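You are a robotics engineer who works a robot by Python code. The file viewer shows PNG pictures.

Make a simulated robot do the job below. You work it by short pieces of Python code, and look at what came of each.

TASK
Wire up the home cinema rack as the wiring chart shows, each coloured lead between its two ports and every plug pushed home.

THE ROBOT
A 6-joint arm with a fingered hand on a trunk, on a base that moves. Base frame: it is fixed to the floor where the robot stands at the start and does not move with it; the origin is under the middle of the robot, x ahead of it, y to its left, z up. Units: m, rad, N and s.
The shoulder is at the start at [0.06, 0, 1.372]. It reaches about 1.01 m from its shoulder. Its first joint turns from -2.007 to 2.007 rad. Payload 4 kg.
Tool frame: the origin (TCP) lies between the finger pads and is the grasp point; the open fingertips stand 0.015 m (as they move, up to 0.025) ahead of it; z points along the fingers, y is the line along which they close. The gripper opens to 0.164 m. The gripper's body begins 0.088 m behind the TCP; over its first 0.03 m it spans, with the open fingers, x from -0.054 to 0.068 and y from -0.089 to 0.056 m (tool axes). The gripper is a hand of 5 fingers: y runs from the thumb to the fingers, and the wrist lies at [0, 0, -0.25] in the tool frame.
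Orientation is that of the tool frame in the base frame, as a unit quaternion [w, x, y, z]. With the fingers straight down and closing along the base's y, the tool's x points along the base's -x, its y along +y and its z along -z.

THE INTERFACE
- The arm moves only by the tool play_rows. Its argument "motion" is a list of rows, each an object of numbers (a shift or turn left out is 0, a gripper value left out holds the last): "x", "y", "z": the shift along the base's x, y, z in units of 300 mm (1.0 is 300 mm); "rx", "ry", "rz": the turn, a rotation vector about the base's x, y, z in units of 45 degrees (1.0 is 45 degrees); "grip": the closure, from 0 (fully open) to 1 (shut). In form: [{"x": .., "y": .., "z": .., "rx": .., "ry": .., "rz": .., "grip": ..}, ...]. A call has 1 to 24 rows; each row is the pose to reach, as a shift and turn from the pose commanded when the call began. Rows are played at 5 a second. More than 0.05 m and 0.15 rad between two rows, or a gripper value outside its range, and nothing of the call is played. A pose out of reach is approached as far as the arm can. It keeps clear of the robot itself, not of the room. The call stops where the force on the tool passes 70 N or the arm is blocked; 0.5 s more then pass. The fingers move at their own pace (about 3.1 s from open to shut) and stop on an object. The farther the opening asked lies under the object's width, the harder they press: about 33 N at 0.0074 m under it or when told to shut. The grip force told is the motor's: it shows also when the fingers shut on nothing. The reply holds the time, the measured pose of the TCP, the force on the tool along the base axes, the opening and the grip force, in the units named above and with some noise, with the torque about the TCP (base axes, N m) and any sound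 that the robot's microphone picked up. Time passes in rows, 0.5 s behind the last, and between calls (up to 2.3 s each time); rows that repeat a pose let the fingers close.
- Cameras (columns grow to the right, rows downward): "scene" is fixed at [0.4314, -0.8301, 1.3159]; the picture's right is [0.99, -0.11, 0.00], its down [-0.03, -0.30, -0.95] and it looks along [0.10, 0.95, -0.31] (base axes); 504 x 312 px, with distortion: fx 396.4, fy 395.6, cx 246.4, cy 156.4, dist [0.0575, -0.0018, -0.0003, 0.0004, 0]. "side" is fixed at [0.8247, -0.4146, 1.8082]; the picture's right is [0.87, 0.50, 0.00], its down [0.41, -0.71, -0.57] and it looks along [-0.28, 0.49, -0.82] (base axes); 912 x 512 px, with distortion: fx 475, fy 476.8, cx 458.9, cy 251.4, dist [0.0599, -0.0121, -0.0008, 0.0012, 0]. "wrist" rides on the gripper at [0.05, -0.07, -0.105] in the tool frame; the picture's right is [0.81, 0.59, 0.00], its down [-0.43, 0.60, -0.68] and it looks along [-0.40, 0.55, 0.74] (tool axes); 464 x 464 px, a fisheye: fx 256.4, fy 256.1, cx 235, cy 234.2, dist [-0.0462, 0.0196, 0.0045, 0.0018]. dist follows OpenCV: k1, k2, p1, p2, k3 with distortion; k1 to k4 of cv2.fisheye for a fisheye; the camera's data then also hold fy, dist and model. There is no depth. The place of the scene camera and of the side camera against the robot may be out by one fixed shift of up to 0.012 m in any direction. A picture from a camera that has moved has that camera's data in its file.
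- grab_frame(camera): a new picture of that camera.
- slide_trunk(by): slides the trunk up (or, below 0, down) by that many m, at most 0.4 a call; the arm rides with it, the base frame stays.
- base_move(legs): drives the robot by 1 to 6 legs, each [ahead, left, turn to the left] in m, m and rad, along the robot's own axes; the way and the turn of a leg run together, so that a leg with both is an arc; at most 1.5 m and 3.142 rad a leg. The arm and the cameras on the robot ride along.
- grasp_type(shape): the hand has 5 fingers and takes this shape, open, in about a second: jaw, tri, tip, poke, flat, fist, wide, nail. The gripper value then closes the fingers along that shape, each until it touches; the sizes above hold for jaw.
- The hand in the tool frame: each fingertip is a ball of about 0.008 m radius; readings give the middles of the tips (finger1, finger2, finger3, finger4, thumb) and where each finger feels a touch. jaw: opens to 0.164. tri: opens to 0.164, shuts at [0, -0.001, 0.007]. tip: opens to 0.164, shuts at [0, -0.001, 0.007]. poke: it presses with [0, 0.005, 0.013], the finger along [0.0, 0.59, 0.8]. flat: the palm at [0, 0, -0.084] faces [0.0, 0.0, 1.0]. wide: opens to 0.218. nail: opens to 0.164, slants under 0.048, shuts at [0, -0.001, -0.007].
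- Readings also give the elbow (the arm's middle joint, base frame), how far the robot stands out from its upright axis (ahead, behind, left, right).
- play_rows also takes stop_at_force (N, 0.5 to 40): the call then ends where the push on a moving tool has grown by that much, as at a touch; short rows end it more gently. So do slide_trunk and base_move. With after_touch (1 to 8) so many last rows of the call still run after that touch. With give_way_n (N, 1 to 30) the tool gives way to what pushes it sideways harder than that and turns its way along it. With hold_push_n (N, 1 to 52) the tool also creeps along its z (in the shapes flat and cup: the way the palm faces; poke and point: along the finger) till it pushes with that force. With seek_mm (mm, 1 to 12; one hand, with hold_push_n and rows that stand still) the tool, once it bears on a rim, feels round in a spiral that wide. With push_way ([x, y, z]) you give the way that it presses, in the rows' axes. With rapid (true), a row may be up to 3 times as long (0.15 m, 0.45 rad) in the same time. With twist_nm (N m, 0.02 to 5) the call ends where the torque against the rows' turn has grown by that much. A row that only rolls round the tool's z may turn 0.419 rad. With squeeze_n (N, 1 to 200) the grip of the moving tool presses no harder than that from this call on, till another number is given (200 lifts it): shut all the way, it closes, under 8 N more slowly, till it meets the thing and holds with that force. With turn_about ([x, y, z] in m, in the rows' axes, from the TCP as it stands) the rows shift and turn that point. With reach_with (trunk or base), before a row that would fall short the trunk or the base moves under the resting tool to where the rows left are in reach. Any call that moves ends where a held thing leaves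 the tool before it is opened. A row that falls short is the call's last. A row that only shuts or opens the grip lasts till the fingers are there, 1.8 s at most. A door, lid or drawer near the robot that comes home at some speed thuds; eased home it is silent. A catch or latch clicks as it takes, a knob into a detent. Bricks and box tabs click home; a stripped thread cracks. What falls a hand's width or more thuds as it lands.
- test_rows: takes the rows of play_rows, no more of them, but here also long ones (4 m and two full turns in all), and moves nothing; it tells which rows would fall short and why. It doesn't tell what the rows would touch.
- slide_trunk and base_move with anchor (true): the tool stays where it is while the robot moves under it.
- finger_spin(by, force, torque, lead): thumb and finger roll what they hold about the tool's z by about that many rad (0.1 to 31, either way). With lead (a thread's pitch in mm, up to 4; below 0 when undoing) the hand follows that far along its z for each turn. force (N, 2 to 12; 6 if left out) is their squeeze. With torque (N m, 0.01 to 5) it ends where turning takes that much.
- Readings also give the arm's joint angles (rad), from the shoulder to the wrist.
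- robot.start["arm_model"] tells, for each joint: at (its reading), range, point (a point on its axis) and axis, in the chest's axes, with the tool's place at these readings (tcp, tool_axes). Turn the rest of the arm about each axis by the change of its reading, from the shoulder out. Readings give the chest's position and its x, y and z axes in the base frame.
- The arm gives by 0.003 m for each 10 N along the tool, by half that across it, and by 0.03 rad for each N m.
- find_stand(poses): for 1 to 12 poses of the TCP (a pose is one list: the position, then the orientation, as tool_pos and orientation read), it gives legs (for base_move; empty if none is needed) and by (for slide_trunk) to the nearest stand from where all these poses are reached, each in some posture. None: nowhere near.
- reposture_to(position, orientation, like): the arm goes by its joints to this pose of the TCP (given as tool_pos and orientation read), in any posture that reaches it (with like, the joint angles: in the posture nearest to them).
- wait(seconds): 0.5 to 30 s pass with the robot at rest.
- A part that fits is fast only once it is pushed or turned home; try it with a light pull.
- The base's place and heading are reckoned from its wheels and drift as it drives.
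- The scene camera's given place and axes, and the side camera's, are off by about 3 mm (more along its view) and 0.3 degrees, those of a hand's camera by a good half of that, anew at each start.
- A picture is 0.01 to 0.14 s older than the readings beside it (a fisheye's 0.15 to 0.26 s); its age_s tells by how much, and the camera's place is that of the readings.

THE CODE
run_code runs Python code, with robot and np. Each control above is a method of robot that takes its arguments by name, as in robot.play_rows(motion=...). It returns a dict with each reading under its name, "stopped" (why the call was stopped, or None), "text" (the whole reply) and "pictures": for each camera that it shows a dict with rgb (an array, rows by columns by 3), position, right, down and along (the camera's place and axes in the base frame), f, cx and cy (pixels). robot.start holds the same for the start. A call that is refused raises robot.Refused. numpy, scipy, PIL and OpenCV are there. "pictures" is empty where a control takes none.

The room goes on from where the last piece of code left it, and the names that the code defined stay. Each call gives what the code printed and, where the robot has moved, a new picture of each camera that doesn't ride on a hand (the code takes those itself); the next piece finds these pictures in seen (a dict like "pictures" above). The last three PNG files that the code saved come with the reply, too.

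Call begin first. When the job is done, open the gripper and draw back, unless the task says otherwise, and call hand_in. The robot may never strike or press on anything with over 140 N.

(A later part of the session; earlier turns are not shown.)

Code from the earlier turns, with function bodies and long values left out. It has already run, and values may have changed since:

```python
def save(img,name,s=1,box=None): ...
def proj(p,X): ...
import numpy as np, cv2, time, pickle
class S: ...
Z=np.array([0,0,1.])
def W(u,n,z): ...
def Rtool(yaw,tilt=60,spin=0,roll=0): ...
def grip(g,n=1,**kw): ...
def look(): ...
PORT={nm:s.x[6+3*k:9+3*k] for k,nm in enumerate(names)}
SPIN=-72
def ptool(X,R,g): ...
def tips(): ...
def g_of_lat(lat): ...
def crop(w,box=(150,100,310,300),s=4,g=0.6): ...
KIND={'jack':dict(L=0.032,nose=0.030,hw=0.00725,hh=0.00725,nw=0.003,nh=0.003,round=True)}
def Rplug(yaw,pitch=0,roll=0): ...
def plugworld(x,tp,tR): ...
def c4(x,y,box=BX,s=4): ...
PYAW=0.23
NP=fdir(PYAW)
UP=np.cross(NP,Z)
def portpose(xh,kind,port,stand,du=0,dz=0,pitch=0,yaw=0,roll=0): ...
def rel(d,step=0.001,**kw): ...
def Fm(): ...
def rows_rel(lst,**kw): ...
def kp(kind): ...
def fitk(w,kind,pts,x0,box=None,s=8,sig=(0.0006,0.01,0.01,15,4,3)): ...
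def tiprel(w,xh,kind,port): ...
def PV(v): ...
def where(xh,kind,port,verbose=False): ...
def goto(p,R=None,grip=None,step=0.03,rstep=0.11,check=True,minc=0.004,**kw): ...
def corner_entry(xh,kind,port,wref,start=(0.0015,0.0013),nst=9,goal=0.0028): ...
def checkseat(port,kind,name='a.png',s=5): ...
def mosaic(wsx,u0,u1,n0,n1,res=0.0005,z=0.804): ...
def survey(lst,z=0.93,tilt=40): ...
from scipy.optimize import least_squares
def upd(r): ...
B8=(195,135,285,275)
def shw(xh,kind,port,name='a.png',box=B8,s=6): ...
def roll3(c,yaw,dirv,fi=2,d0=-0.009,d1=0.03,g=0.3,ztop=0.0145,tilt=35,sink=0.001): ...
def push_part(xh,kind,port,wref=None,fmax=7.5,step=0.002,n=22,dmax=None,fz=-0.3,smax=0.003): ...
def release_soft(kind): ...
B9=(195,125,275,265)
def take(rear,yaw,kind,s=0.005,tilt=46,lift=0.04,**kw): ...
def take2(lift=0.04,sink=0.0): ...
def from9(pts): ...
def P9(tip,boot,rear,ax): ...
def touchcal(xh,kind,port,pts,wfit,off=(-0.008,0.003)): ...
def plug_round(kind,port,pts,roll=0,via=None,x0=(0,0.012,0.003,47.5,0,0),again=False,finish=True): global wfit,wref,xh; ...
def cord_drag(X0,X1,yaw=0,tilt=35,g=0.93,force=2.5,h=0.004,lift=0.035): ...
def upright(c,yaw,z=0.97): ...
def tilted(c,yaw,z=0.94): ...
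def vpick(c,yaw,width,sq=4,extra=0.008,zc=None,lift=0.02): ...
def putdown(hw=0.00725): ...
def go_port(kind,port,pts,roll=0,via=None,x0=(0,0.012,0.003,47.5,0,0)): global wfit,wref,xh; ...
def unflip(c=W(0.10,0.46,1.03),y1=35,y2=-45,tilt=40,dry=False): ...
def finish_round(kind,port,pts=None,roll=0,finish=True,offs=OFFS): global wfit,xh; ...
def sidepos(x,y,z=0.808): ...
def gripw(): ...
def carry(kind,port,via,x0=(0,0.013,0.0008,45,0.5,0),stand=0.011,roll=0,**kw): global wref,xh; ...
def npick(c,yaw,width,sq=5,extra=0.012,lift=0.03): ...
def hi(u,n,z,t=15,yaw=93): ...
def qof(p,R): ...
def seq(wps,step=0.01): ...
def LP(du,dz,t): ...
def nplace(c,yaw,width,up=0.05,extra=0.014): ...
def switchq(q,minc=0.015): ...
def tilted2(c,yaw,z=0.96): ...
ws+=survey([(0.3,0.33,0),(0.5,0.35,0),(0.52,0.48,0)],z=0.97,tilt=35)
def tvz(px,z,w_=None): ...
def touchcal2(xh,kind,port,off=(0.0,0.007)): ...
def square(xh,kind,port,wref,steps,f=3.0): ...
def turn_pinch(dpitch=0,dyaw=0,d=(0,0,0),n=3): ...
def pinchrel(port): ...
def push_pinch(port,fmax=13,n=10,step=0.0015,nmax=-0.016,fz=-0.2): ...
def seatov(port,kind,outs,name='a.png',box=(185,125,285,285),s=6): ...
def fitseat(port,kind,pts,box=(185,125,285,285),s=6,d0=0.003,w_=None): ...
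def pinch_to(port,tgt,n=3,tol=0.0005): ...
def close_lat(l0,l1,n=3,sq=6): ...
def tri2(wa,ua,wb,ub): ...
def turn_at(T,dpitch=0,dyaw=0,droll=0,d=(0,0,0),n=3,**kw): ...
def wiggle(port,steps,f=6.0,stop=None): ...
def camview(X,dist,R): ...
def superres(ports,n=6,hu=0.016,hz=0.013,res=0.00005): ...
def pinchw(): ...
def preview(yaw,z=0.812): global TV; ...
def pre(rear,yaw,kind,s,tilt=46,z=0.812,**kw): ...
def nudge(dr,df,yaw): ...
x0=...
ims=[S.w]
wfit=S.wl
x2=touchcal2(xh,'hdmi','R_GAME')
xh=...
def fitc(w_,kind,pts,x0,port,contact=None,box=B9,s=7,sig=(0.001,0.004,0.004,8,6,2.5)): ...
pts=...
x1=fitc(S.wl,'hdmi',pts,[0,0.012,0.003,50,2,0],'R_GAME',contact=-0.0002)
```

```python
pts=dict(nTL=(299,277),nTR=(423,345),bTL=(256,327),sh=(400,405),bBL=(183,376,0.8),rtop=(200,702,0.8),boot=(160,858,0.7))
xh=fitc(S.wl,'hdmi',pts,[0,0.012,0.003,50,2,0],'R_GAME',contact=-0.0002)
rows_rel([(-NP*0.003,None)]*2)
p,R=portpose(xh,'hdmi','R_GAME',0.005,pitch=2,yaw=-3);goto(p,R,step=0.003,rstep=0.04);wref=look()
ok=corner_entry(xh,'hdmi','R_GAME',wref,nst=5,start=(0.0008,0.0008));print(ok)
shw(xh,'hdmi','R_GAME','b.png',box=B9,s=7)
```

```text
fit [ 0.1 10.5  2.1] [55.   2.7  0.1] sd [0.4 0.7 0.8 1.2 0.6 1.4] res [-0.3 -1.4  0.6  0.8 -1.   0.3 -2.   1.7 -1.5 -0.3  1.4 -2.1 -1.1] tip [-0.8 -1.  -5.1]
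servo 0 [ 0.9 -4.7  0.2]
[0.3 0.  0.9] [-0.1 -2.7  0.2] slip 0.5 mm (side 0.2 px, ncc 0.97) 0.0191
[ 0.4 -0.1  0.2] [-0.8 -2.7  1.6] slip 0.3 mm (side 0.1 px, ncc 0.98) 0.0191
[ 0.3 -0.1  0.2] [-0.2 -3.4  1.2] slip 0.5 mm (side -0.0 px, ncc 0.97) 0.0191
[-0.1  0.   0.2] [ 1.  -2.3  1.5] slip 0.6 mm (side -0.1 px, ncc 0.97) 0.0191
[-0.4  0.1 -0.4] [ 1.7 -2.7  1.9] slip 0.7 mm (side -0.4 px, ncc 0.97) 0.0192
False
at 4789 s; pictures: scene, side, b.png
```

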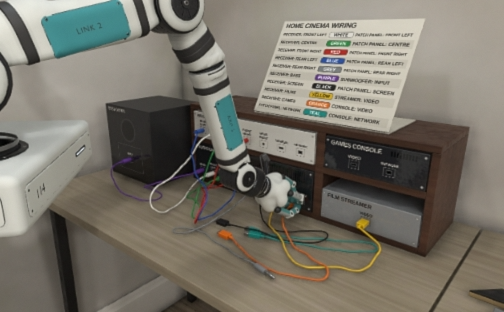

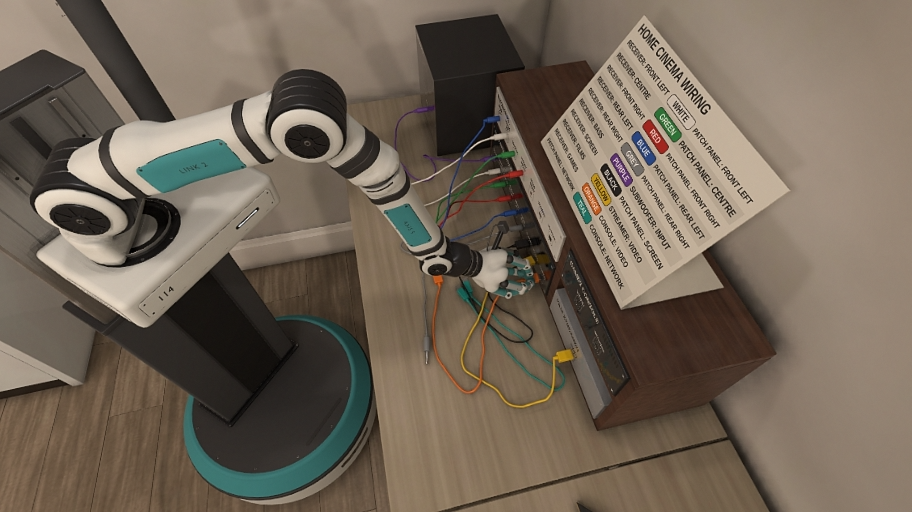

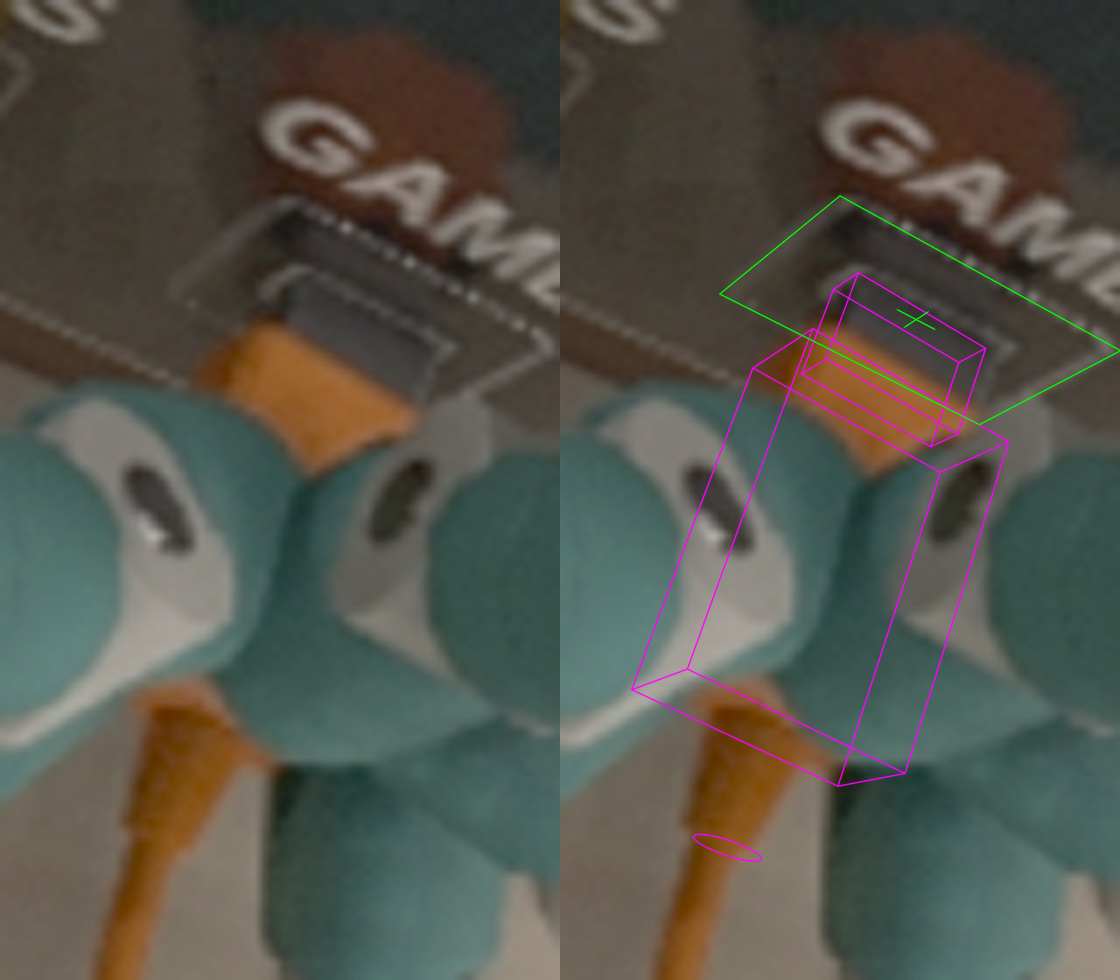

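```python
def push_fixed(port,fmax=14,n=10,step=0.0014,tgt=None,ims=None,box=B9):
    e0=pinchrel(port) if tgt is None else PV(tgt);e=e0;sn=False;ims=[S.w]
    for k in range(n):
        d=e0-e;r=rows_rel([(PV((np.clip(d@UP*0.6,-.0006,.0006),step,np.clip(d[2]*0.6,-.0006,.0006))),None)]*2);e=pinchrel(port)
        if 'heard' in r or 'heard' in S.r: sn=True;break
        if Fm()[1]<-fmax: break
    ims.append(S.w);save(np.hstack([crop(x_,box,7,0.5) for x_ in ims]),'a.png');return sn
e=square(xh,'hdmi','R_GAME',wref,[(1.5,-0.5),(1.5,-0.5)],f=4)
print(push_fixed('R_GAME',fmax=12,n=7));tips()
```

```text
[-0.6  0.4  0.2] F [ 0.9 -2.9  1.2] yaw -1.6 pitch 1.6 slip 0.6 mm (side -0.1 px, ncc 0.96) 0.0192
[-0.4  0.8  0.7] F [-0.4 -4.   1. ] yaw -0.0 pitch 1.2 slip 0.6 mm (side 0.2 px, ncc 0.95) 0.0192
pinch [ -0.  -35.    1.8] F [-1.1 -4.2  1.2] tilt 56.2 [2, 3] 0.0192
pinch [  0.4 -34.8   1.5] F [-1.8 -6.5  1.9] tilt 56.2 [2, 3] 0.0192
pinch [ -0.2 -34.    1.8] F [ 0.  -6.9  1.1] tilt 56.2 [2, 3] 0.0192
pinch [ -0.2 -33.4   1.7] F [-0.5 -8.8  2.1] tilt 56.1 [2, 3] 0.0192
pinch [ -0.2 -32.3   2.2] F [ -0.3 -10.9   1.7] tilt 56.1 [2, 3] 0.0192
pinch [ -0.2 -32.3   2.2] F [ -0.6 -11.4   1.9] tilt 56.1 [2, 3] 0.0192
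pinch [ -0.2 -31.9   2.5] F [ -0.6 -12.1   2.6] tilt 56.0 [2, 3] 0.0195
False
 t 4798.2 tips [[1, -3, -1], [11, -3, 4], [16, 7, 4], [-15, 7, 4], [-10, -3, 3]] op 0.0195 gf 17.9 touch [None, None, [11, 4, 4], [-11, 5, 4], None]
at 4798 s; pictures: scene, side, a.png
```

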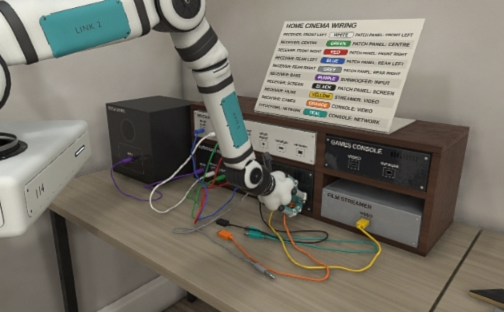

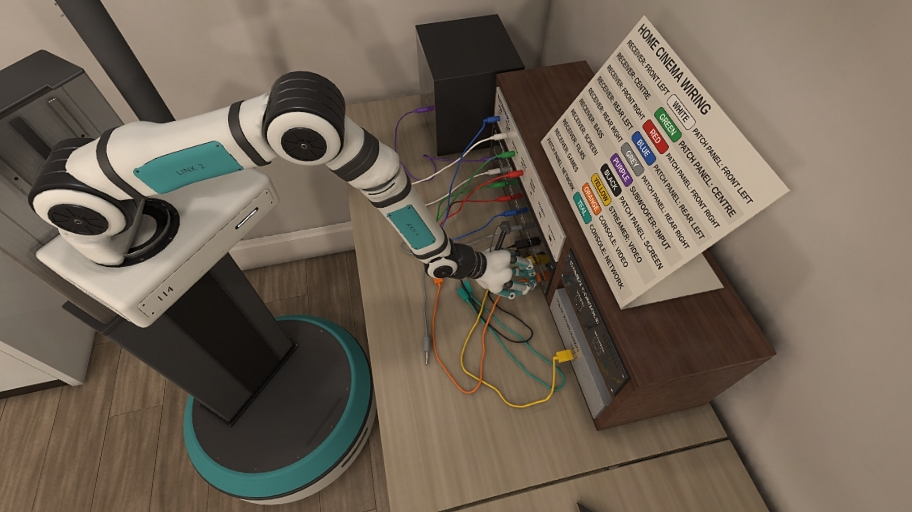

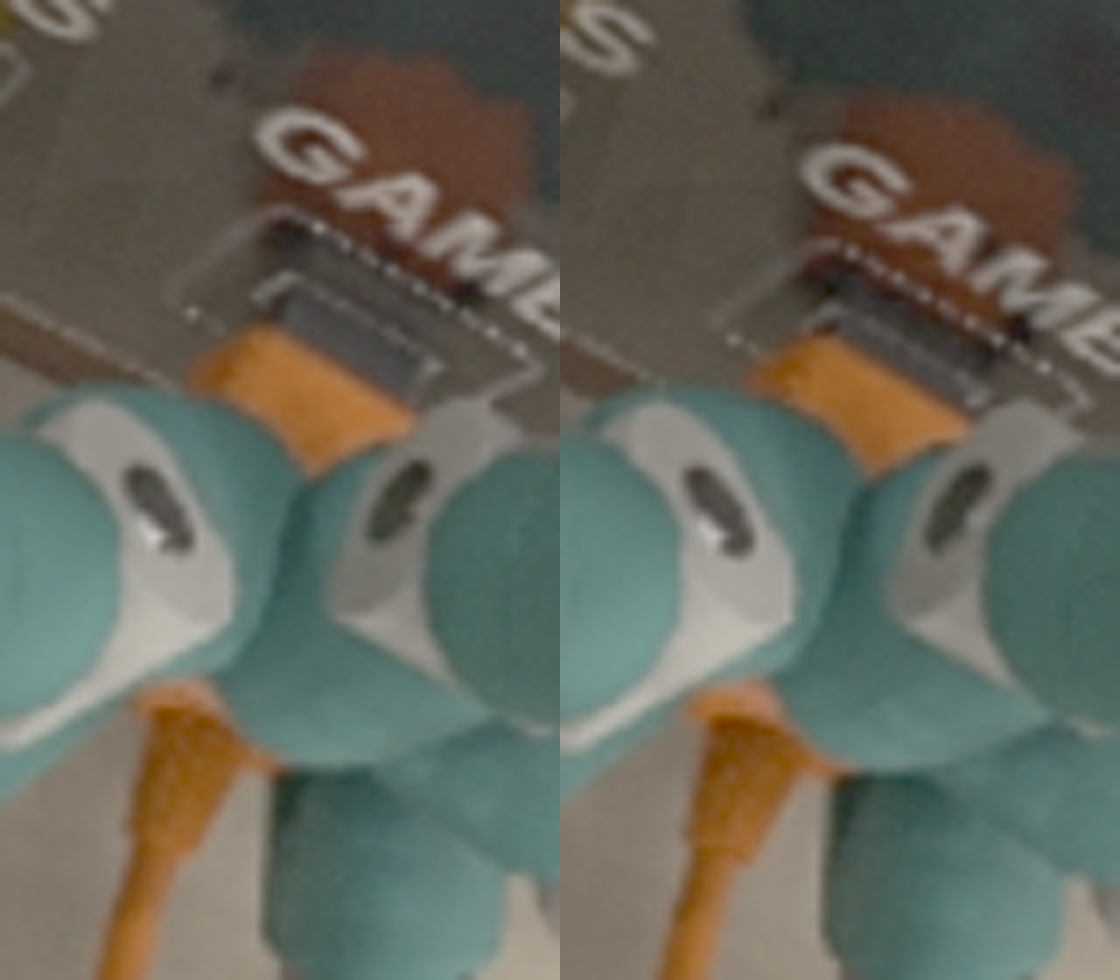

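```python
rows_rel([(PV((0,0,0.001)),None)]*2)
sn=push_fixed('R_GAME',fmax=18,n=9,tgt=(-0.0002,0,0.0025));print(sn);tips()
```

```text
SOUND heard snap
pinch [ -0.1 -28.5   2.4] F [ 0.1 -8.8  2.7] tilt 56.1 [2, 3] 0.0192
True
 t 4799.9 tips [[1, -3, -1], [11, -4, 3], [16, 7, 4], [-15, 7, 4], [-10, -3, 3]] op 0.0192 gf 18.1 touch [None, None, [11, 5, 4], [-11, 6, 4], None]
at 4800 s; pictures: scene, side, a.png
```

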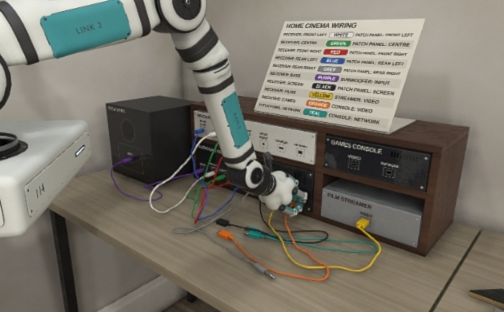

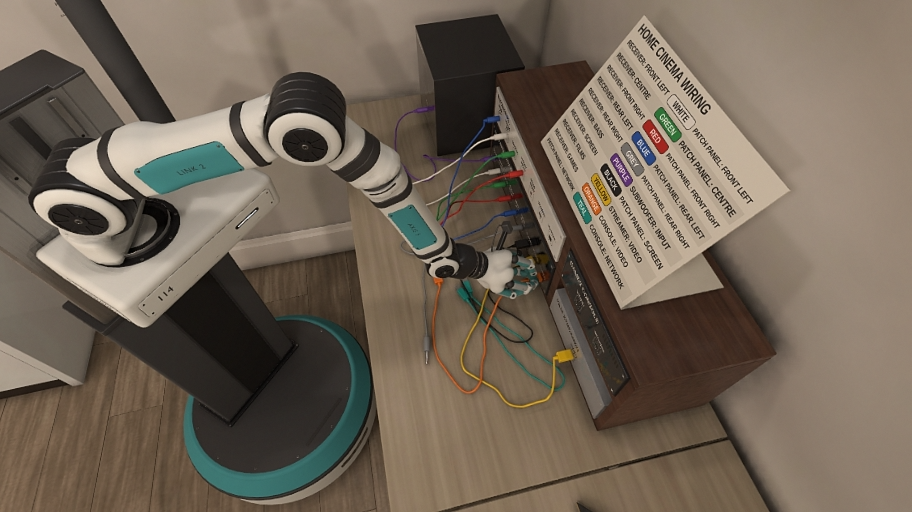

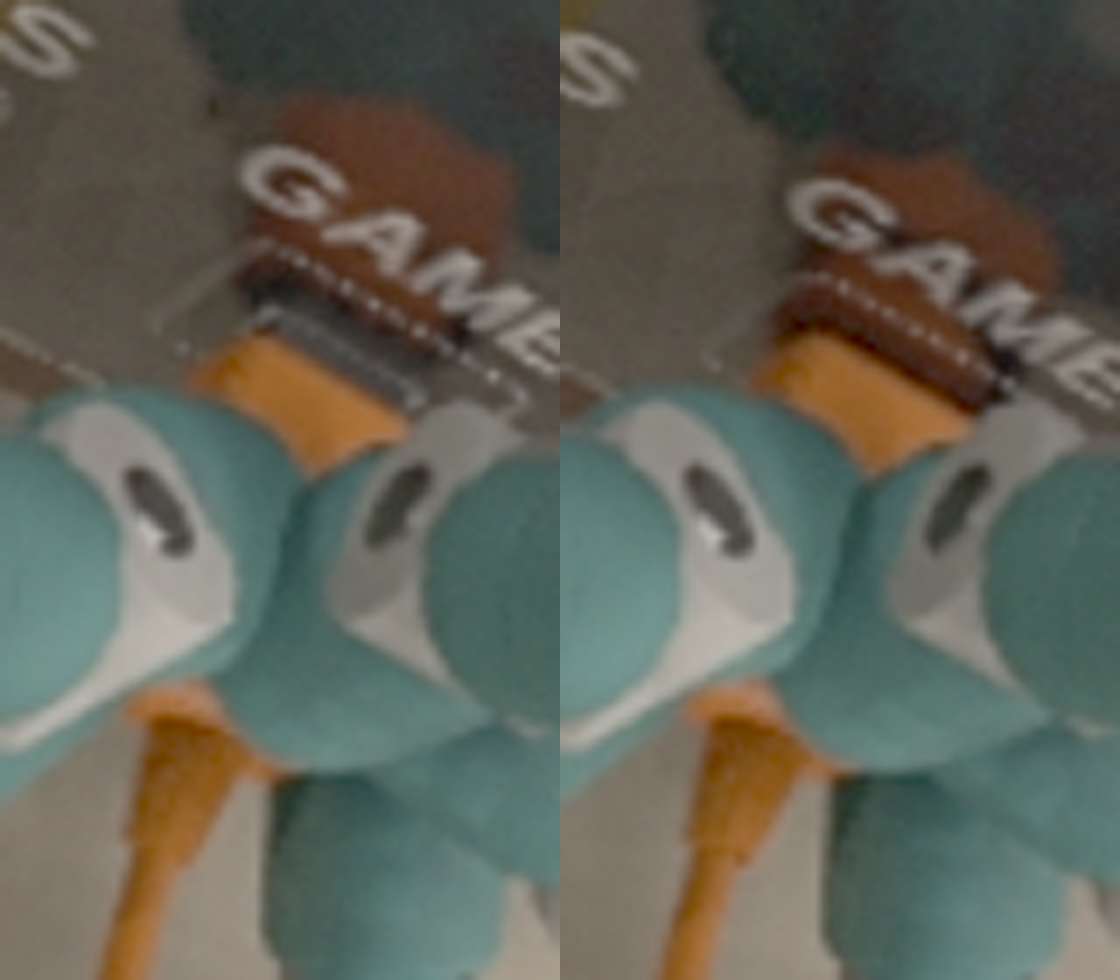

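```python
def release_steps(port,kind,sq0=18,levels=(13,9,6,3,1),f=4.0):
    ytab=lambda s:np.interp(s,[1,3,6,9,13,18],[0.0195,0.018,0.0155,0.0125,0.010,0.007])
    t=np.arccos(-S.R[2,2]);prev=sq0
    for s_ in levels:
        if s_>=prev: continue
        dy=ytab(s_)-ytab(prev);prev=s_;F=Fm();ft=f if s_>3 else 1.5
        d=PV((np.clip(F[0]*0.0004,-.0007,.0007),dy*np.cos(t)*0.7+np.clip((ft+F[1])*0.0004,-0.003,0.0015),dy*np.sin(t)+np.clip(F[2]*0.0005,-.001,.001)))
        rows_rel([(d*0.6,1.0),(d,1.0),(d,1.0),(d,1.0)],squeeze_n=s_);pinchrel(port)
    g=g_of_lat(KIND[kind]['hw']+0.0105)
    rows_rel([(PV((0,0,0.001)),g),(PV((0,-0.001,0.003)),g),(PV((0,-0.003,0.005)),g),(PV((0,-0.005,0.006)),g),(PV((0,-0.005,0.006)),g)]);pinchrel(port)
    rows_rel([(PV((0,-0.005,0.003)),None),(PV((0,-0.012,0.012)),None),(PV((0,-0.020,0.020)),None),(PV((0,-0.026,0.024)),0.55)]+[(PV((0,-0.028,0.024)),0.5)]*3,squeeze_n=6)
push_fixed('R_GAME',fmax=14,n=4,step=0.0015)
F=Fm();rows_rel([(PV((0,(F[1]+5)*0.0004,0.0005)),None)]*3);pinchrel('R_GAME')
release_steps('R_GAME','hdmi');checkseat('R_GAME','hdmi',s=7)
```

```text
pinch [ -0.1 -28.5   2.4] F [-0.4 -9.   1.8] tilt 56.1 [2, 3] 0.0192
pinch [ -0.1 -28.4   2.7] F [-0.2 -9.2  2.2] tilt 56.0 [2, 3] 0.0192
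pinch [  0.1 -27.6   2.9] F [ -0.6 -11.8   2.9] tilt 56.0 [2, 3] 0.0192
pinch [  0.1 -27.4   2.9] F [  0.1 -15.    4.6] tilt 56.0 [2, 3] 0.0192
pinch [  0.7 -27.1   3.1] F [ 0.3 -7.3  2.2] tilt 56.2 [2, 3] 0.0192
pinch [ -0.1 -27.7   4. ] F [ 0.2 -5.9 -1.8] tilt 56.0 [2, 3] 0.0185
pinch [  0.1 -27.1   4.2] F [-1.1 -6.5 -1.6] tilt 56.0 [2, 3] 0.0175
pinch [  0.6 -27.4   3.7] F [ 0.3 -1.6 -0.4] tilt 55.8 [2, 3] 0.0182
pinch [  0.4 -27.3   3.9] F [ 0.2 -2.6  0.4] tilt 55.9 [2, 3] 0.0183
pinch [  0.3 -27.8   2.1] F [-0.8 -2.8  0.9] tilt 55.9 [2, 3] 0.0184
pinch [ -0.5 -41.4  -3.4] F [ 0.5 -2.7 -0.8] tilt 55.9 [0] 0.0544
at 4819 s; pictures: scene, side, a.png
```

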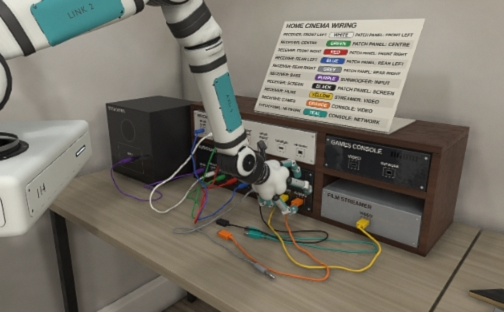

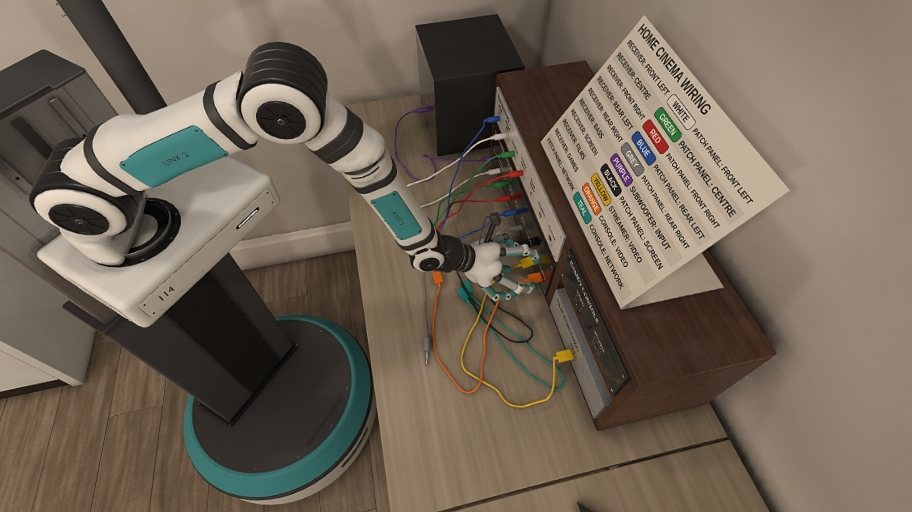

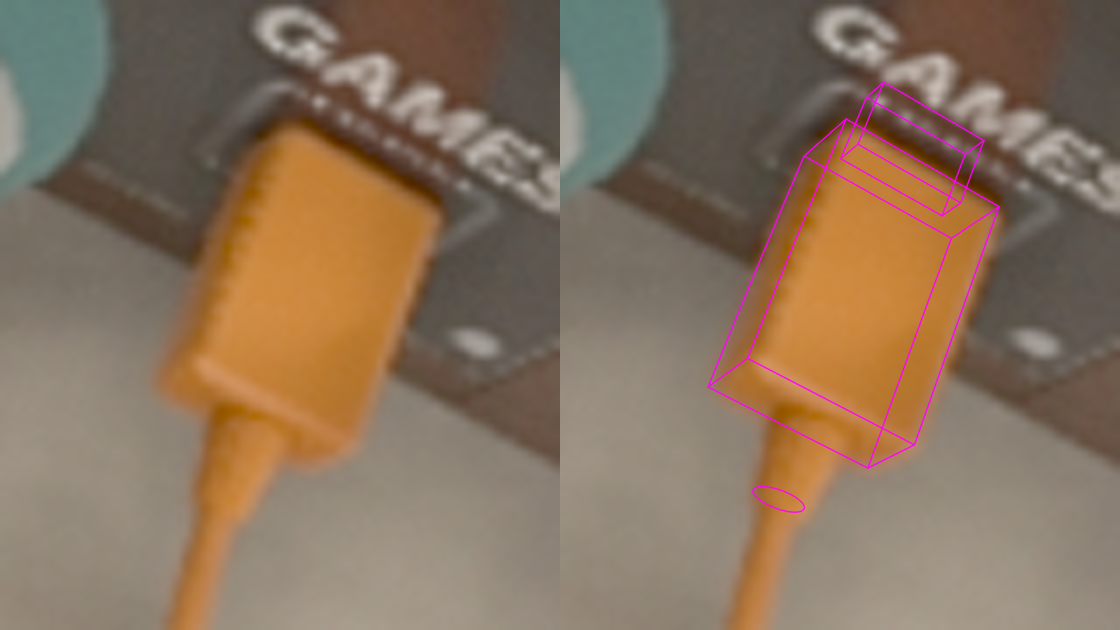

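```python
goto(S.p+PV((-0.05,-0.005,0.012)),step=0.012);checkseat('R_FILM','hdmi',name='a.png',s=7)
goto(S.p+PV((-0.05,0,0)),step=0.012);checkseat('R_SCR','hdmi',name='b.png',s=7)
```

```text
at 4822 s; pictures: scene, side, a.png, b.png
```

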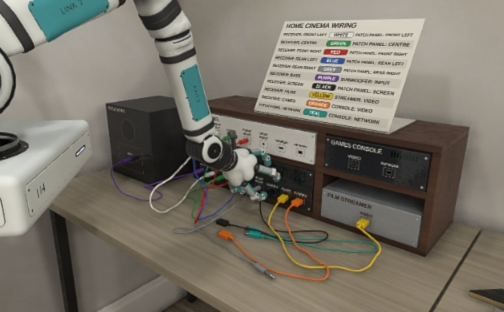

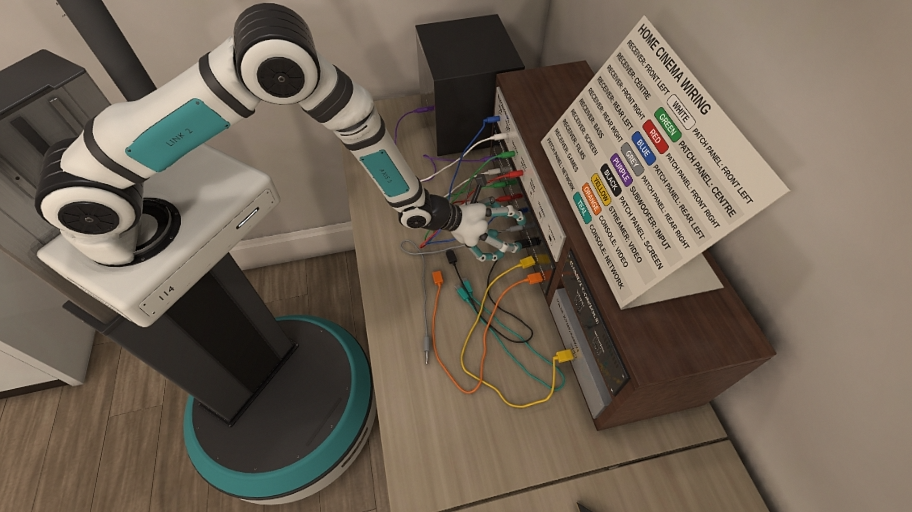

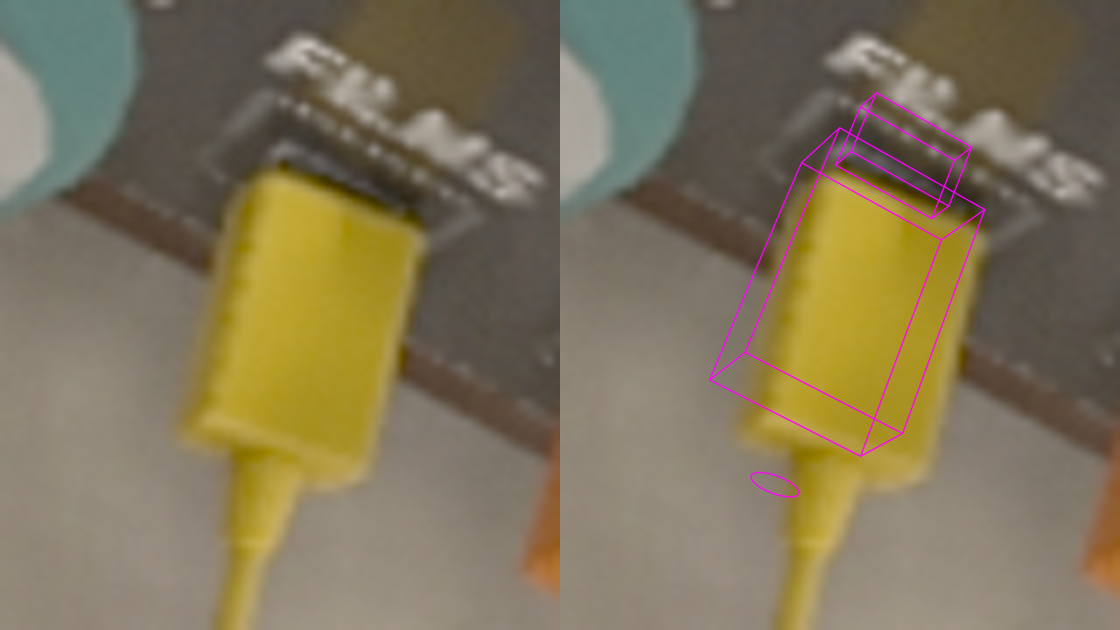

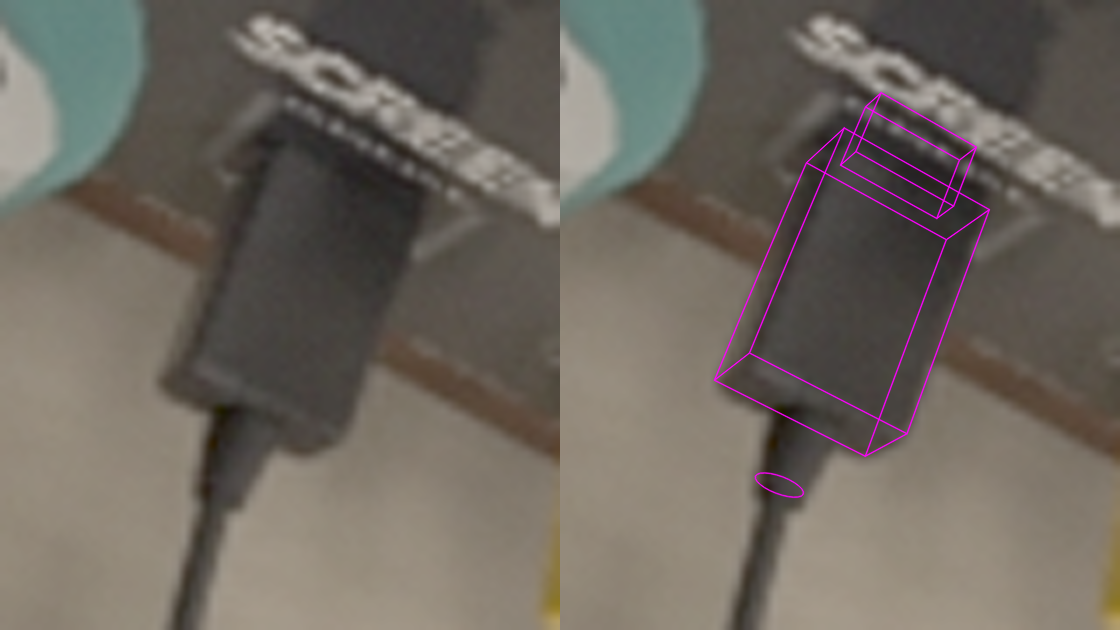

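```python
goto(S.p+PV((0.05,0,0)),step=0.012);pinchrel('R_FILM')
c=np.round(proj(S.wl,PORT['R_FILM']-NP*0.02)).astype(int);boxS=(c[0]-40,c[1]-45,c[0]+40,c[1]+45);save(crop(S.wl,boxS,9,0.5),'a.png');print(boxS)
```

```text
pinch [  0.4 -82.   23.4] F [ 0.3 -0.1  0.3] tilt 56.0 [] 0.0819
(np.int64(173), np.int64(136), np.int64(253), np.int64(226))
at 4824 s; pictures: scene, side, a.png
```

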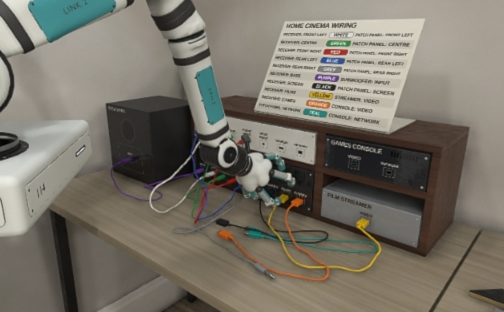

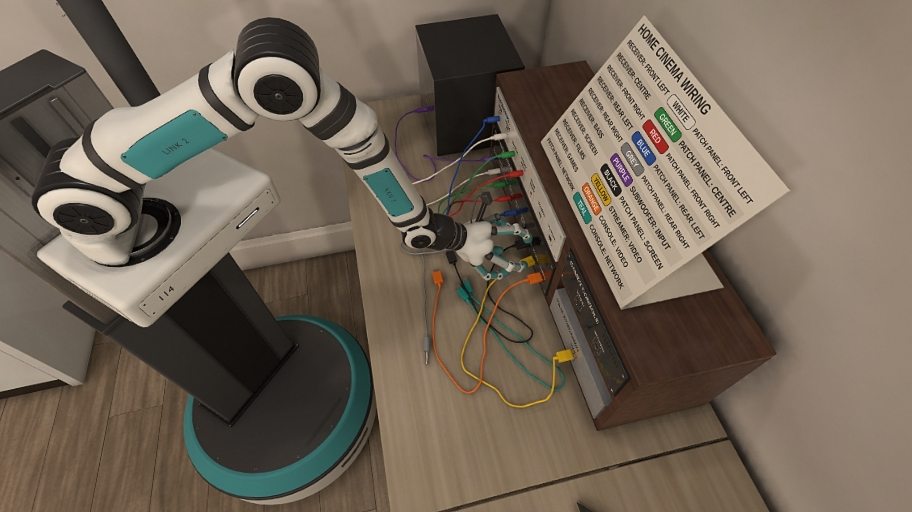

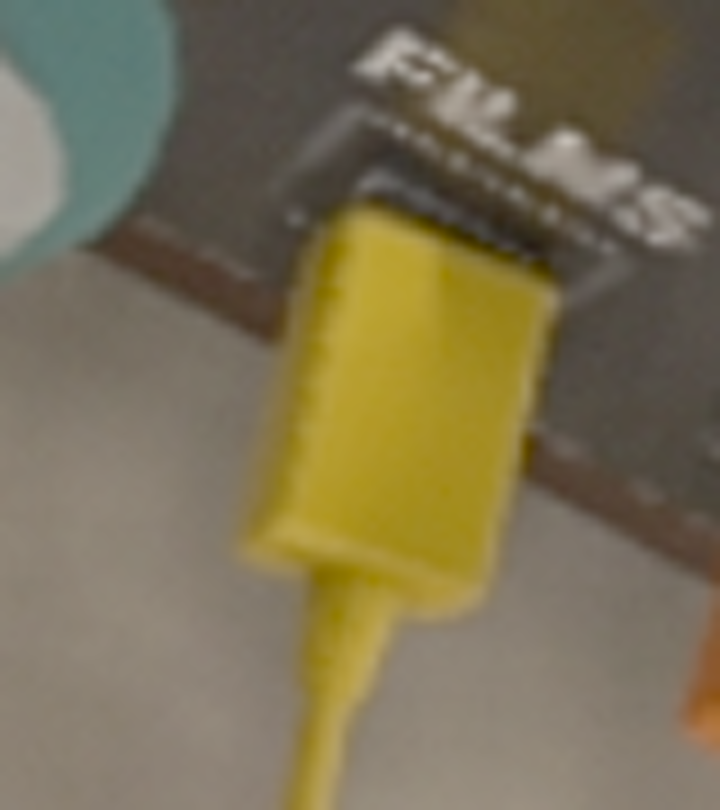

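```python
Xp,Rp=fitseat('R_FILM','hdmi',dict(bTL=(357,200),bTR=(560,290),rTL=(280,520),rTR=(497,585),rBL=(237,558),boot=(330,695)),box=boxS,s=9,d0=0.005)
def repush(port,kind,Xp=None,Rp=None,lat=0.0125,tilt=60,fmax=18,n=18,dz=0.0,yawf=0.0):
    k=KIND[kind]
    if Xp is None: Xp=PORT[port]-NP*(k['L']+0.001);Rp=Rplug(PYAW)
    g=g_of_lat(lat);R=Rtool(PYAW+yawf,tilt,SPIN);off=np.sqrt(max(0.008**2-max(lat-k['hw'],0)**2,0))
    G=Xp-Rp[:,1]*(off+0.006);e=G-PORT[port];tg=np.array([e@UP,e@NP,e[2]])
    goto(ptool(G-NP*0.004+Z*0.022,R,g),R,step=0.015);grip(g,2,squeeze_n=9);grip(g,2);pinchrel(port)
    d=S.wl['tp']-S.p;goto(ptool(G-NP*0.002,R,g)-d,R,step=0.005);pinch_to(port,tg,n=2);ims=[S.w]
    rel(NP*0.010,step=0.001,stop_at_force=2);e=pinchrel(port);sn=False;last=0
    for i in range(n):
        F=Fm();eu,ez=e@UP,e[2]-dz;far=max(abs(eu),abs(ez))>0.0015
        dn=float(np.clip((6+F[1])*0.0005,-0.001,0.002)) if far and i<7 else 0.002
        r=rows_rel([(PV((np.clip(-eu*0.7,-.0013,.0013),dn,np.clip(-ez*0.7,-.0013,.0013))),None)]*2);e=pinchrel(port);sn|=('heard' in r or 'heard' in S.r)
        if Fm()[1]<-fmax or e@NP>-k['L']+0.001: break
    ims.append(S.w);tips()
    rows_rel([(PV((0,-0.008,0)),None),(PV((0,-0.016,0)),None),(PV((0,-0.022,0.004)),None),(PV((0,-0.026,0.016)),None),(PV((0,-0.032,0.03)),0.6)]+[(PV((0,-0.032,0.04)),0.45)]*3)
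    save(np.hstack([crop(x_,B8,5,0.55) for x_ in ims]),'b.png');checkseat(port,kind,name='c.png',s=7);return sn
print(repush('R_FILM','hdmi',Xp,Rp))
```

```text
depth 4.4(0.5) yaw 7.5 pitch -1.4(1.7) roll -1.0 [0.3 0.3] [-0.1  1.4 -1.1 -0.7  0.  -0.  -0.8  2.3 -0.9 -0.4  1.9 -2.6]
pinch [  6.4 -50.   23.4] F [ 0.  -0.5  0.2] tilt 60.0 [] 0.0267
pinch [  6.  -50.9   2. ] F [-0.  -0.4  0.2] tilt 60.0 [] 0.0267
pinch [  6.9 -48.5   1.1] F [-0.1 -0.1 -0.4] tilt 60.1 [] 0.0267
pinch [  6.6 -43.7   0.1] F [ 0.1 -0.3  0.2] tilt 59.9 [] 0.0267
pinch [  6.1 -43.   -0.7] F [-0.8 -2.6  0.4] tilt 59.9 [3] 0.0269
pinch [  3.7 -41.9  -0.1] F [-0.6 -3.8  0.3] tilt 59.7 [3] 0.0269
pinch [  3.1 -41.8  -0.9] F [-0.5 -5.5 -0.5] tilt 59.6 [2, 3] 0.0269
pinch [  0.8 -41.5  -1.1] F [-0.1 -5.4 -0.6] tilt 59.6 [2, 3] 0.0272
pinch [  1.6 -41.9   0.5] F [ 0.5 -7.6 -0.7] tilt 59.4 [2, 3] 0.0268
pinch [  1.8 -40.8   2. ] F [ 1.2 -5.1  0. ] tilt 59.6 [2, 3] 0.0267
pinch [ -0.2 -40.9  -0. ] F [ 3.3 -7.4 -0.5] tilt 59.6 [2, 3] 0.0268
pinch [ -0.3 -40.6  -2.4] F [ 2.2 -9.7 -0.2] tilt 59.3 [2, 3] 0.0269
pinch [  1.9 -39.8  -0.6] F [  2.  -11.1  -1. ] tilt 59.3 [2, 3] 0.0272
pinch [  0.3 -39.    0.7] F [  3.5 -14.6   0.1] tilt 59.1 [2, 3] 0.0268
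pinch [  0.2 -39.1  -0.9] F [  3.5 -18.2   0.8] tilt 58.8 [2, 3] 0.027
 t 4847.8 tips [[0, -21, 6], [19, -7, 8], [13, 17, 6], [-13, 18, 7], [-20, -7, 7]] op 0.027 gf 0.1 touch [None, None, [13, 17, 15], [-9, 18, 14], None]
False
at 4850 s; pictures: scene, side, a.png, b.png, c.png
```

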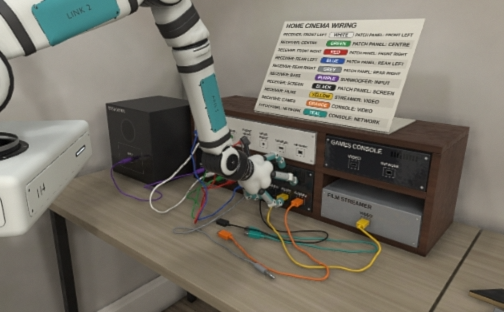

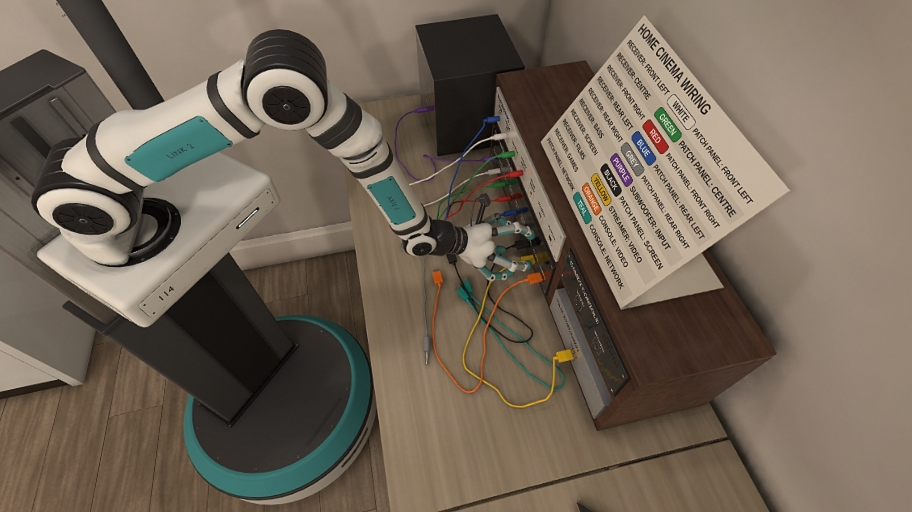

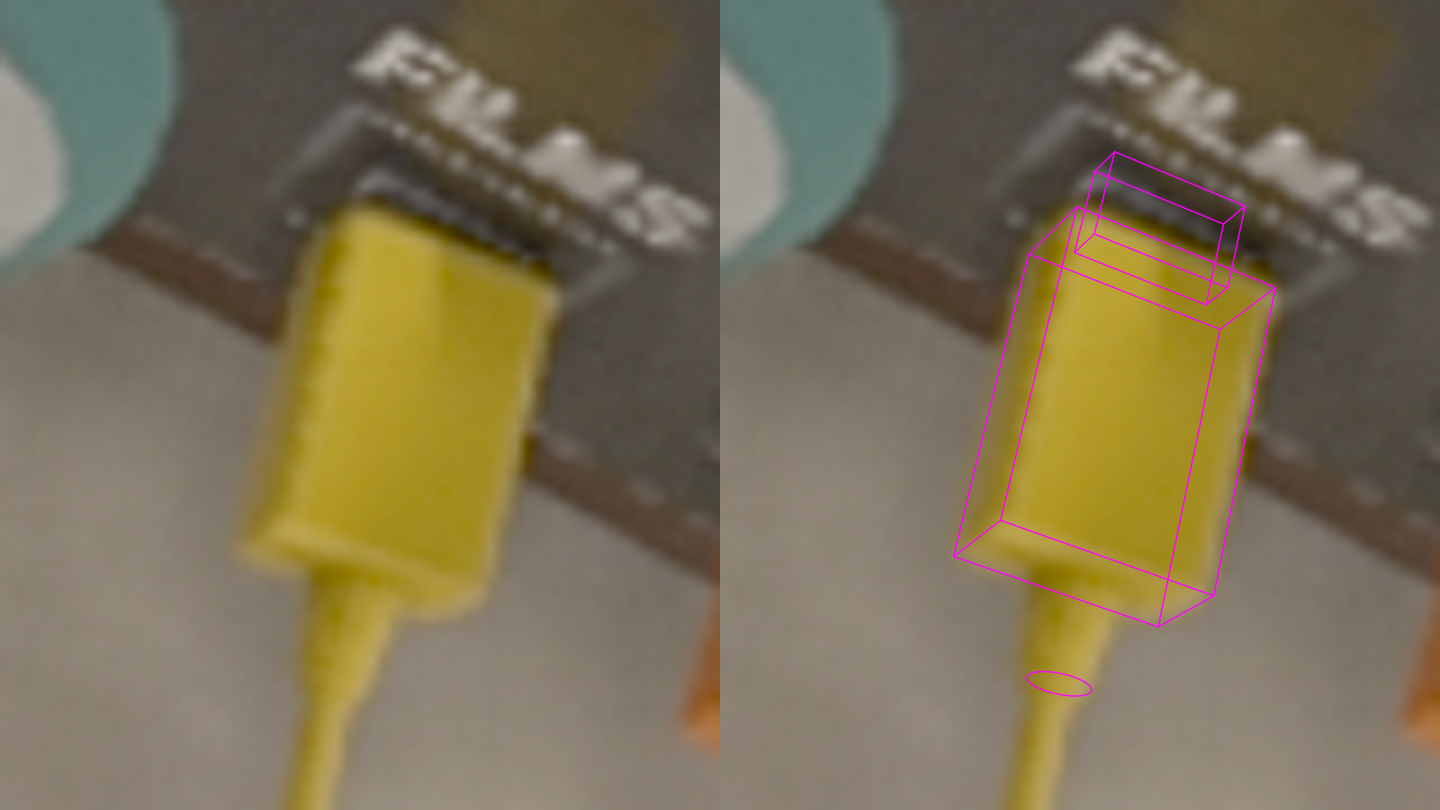

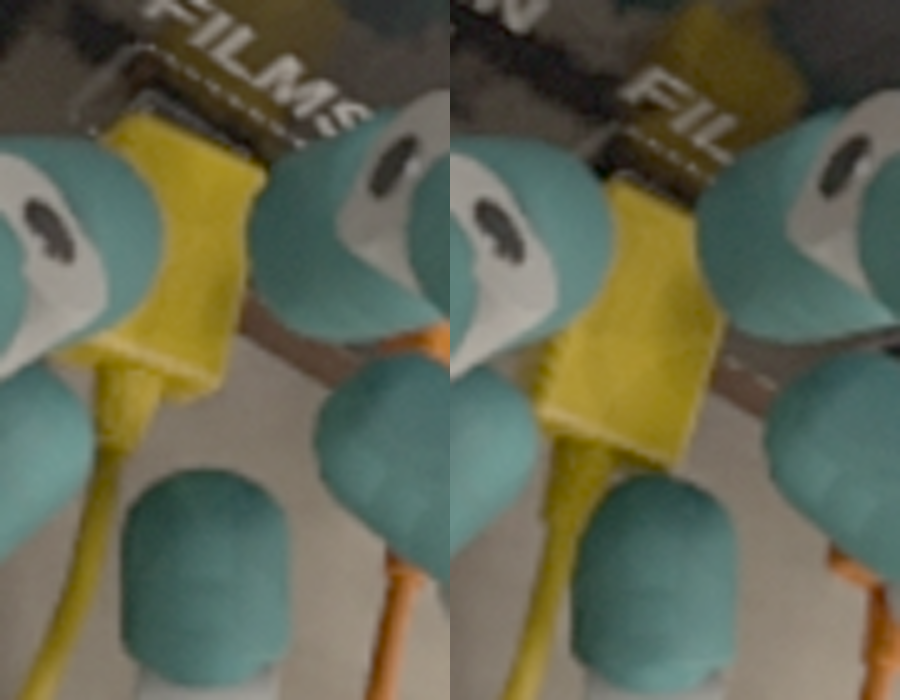

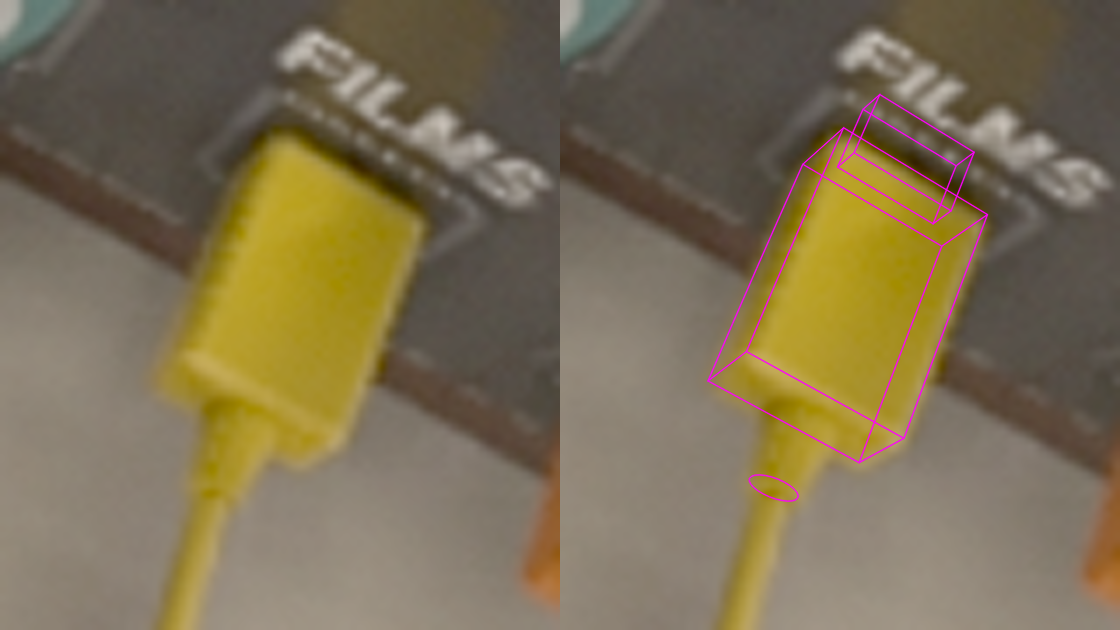

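```python
goto(W(0.30,0.50,0.95),Rtool(0,45,SPIN),step=0.02)
ws=survey([(0.33,0.45,0),(0.27,0.36,0),(0.45,0.36,0),(0.55,0.48,0),(0.65,0.36,0),(0.82,0.36,-20),(0.78,0.5,-20)],z=0.97,tilt=35)
save(mosaic(ws,0.1,1.05,0.2,0.68,res=0.0006),'a.png')
```

```text
Traceback (most recent call last):
  File "code374", line 2, in <module>
    ws=survey([(0.33,0.45,0),(0.27,0.36,0),(0.45,0.36,0),(0.55,0.48,0),(0.65,0.36,0),(0.82,0.36,-20),(0.78,0.5,-20)],z=0.97,tilt=35)
  File "code83", line 5, in survey
    goto(W(u,n,z),Rtool(yaw,tilt,-60),grip=0)
    ~~~~^^^^^^^^^^^^^^^^^^^^^^^^^^^^^^^^^^^^^
  File "code65", line 21, in goto
    if e>0.004: raise RuntimeError('path not reachable %.3f %s'%(e,qs[-1]))
                ^^^^^^^^^^^^^^^^^^^^^^^^^^^^^^^^^^^^^^^^^^^^^^^^^^^^^^^^^^^
RuntimeError: path not reachable 0.021 [-0.1758  0.7541  0.      1.8481 -1.3987 -0.3166  3.002 ]
at 4858 s; pictures: scene, side
```

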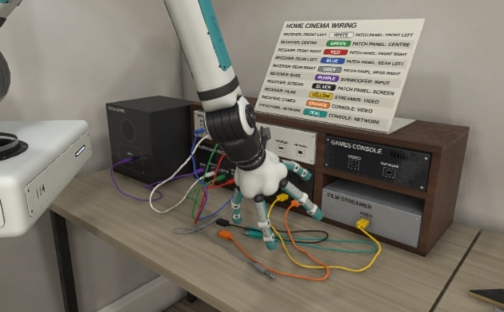

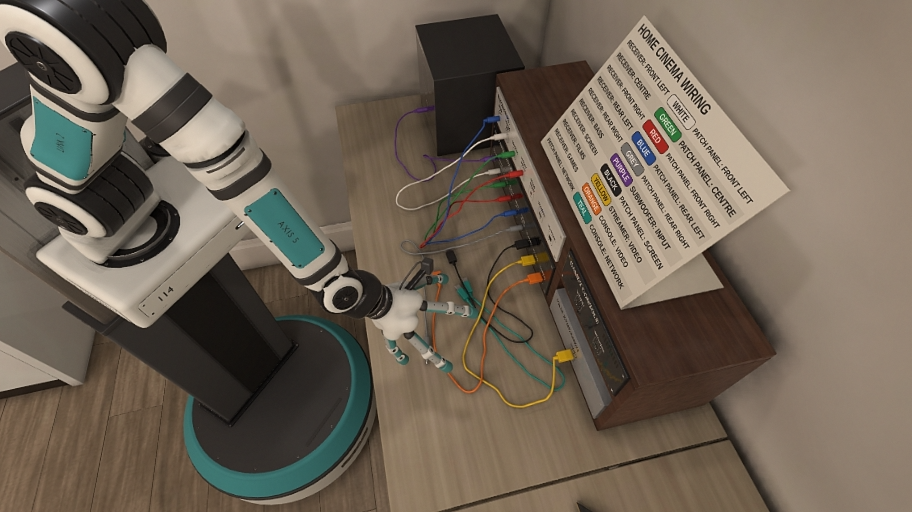

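```python
ws=survey([(0.33,0.45,0),(0.27,0.36,0),(0.45,0.36,-10),(0.55,0.48,-25),(0.65,0.38,-40),(0.82,0.38,-50),(0.80,0.5,-50)],z=0.97,tilt=35)
save(mosaic(ws,0.1,1.05,0.2,0.68,res=0.0006),'a.png')
```

```text
Traceback (most recent call last):
  File "code375", line 1, in <module>
    ws=survey([(0.33,0.45,0),(0.27,0.36,0),(0.45,0.36,-10),(0.55,0.48,-25),(0.65,0.38,-40),(0.82,0.38,-50),(0.80,0.5,-50)],z=0.97,tilt=35)
  File "code83", line 5, in survey
    goto(W(u,n,z),Rtool(yaw,tilt,-60),grip=0)
    ~~~~^^^^^^^^^^^^^^^^^^^^^^^^^^^^^^^^^^^^^
  File "code65", line 21, in goto
    if e>0.004: raise RuntimeError('path not reachable %.3f %s'%(e,qs[-1]))
                ^^^^^^^^^^^^^^^^^^^^^^^^^^^^^^^^^^^^^^^^^^^^^^^^^^^^^^^^^^^
RuntimeError: path not reachable 0.005 [ 0.0902  0.8913  0.      1.5215  2.8623 -0.1157 -0.7454]
at 4868 s; pictures: scene, side
```

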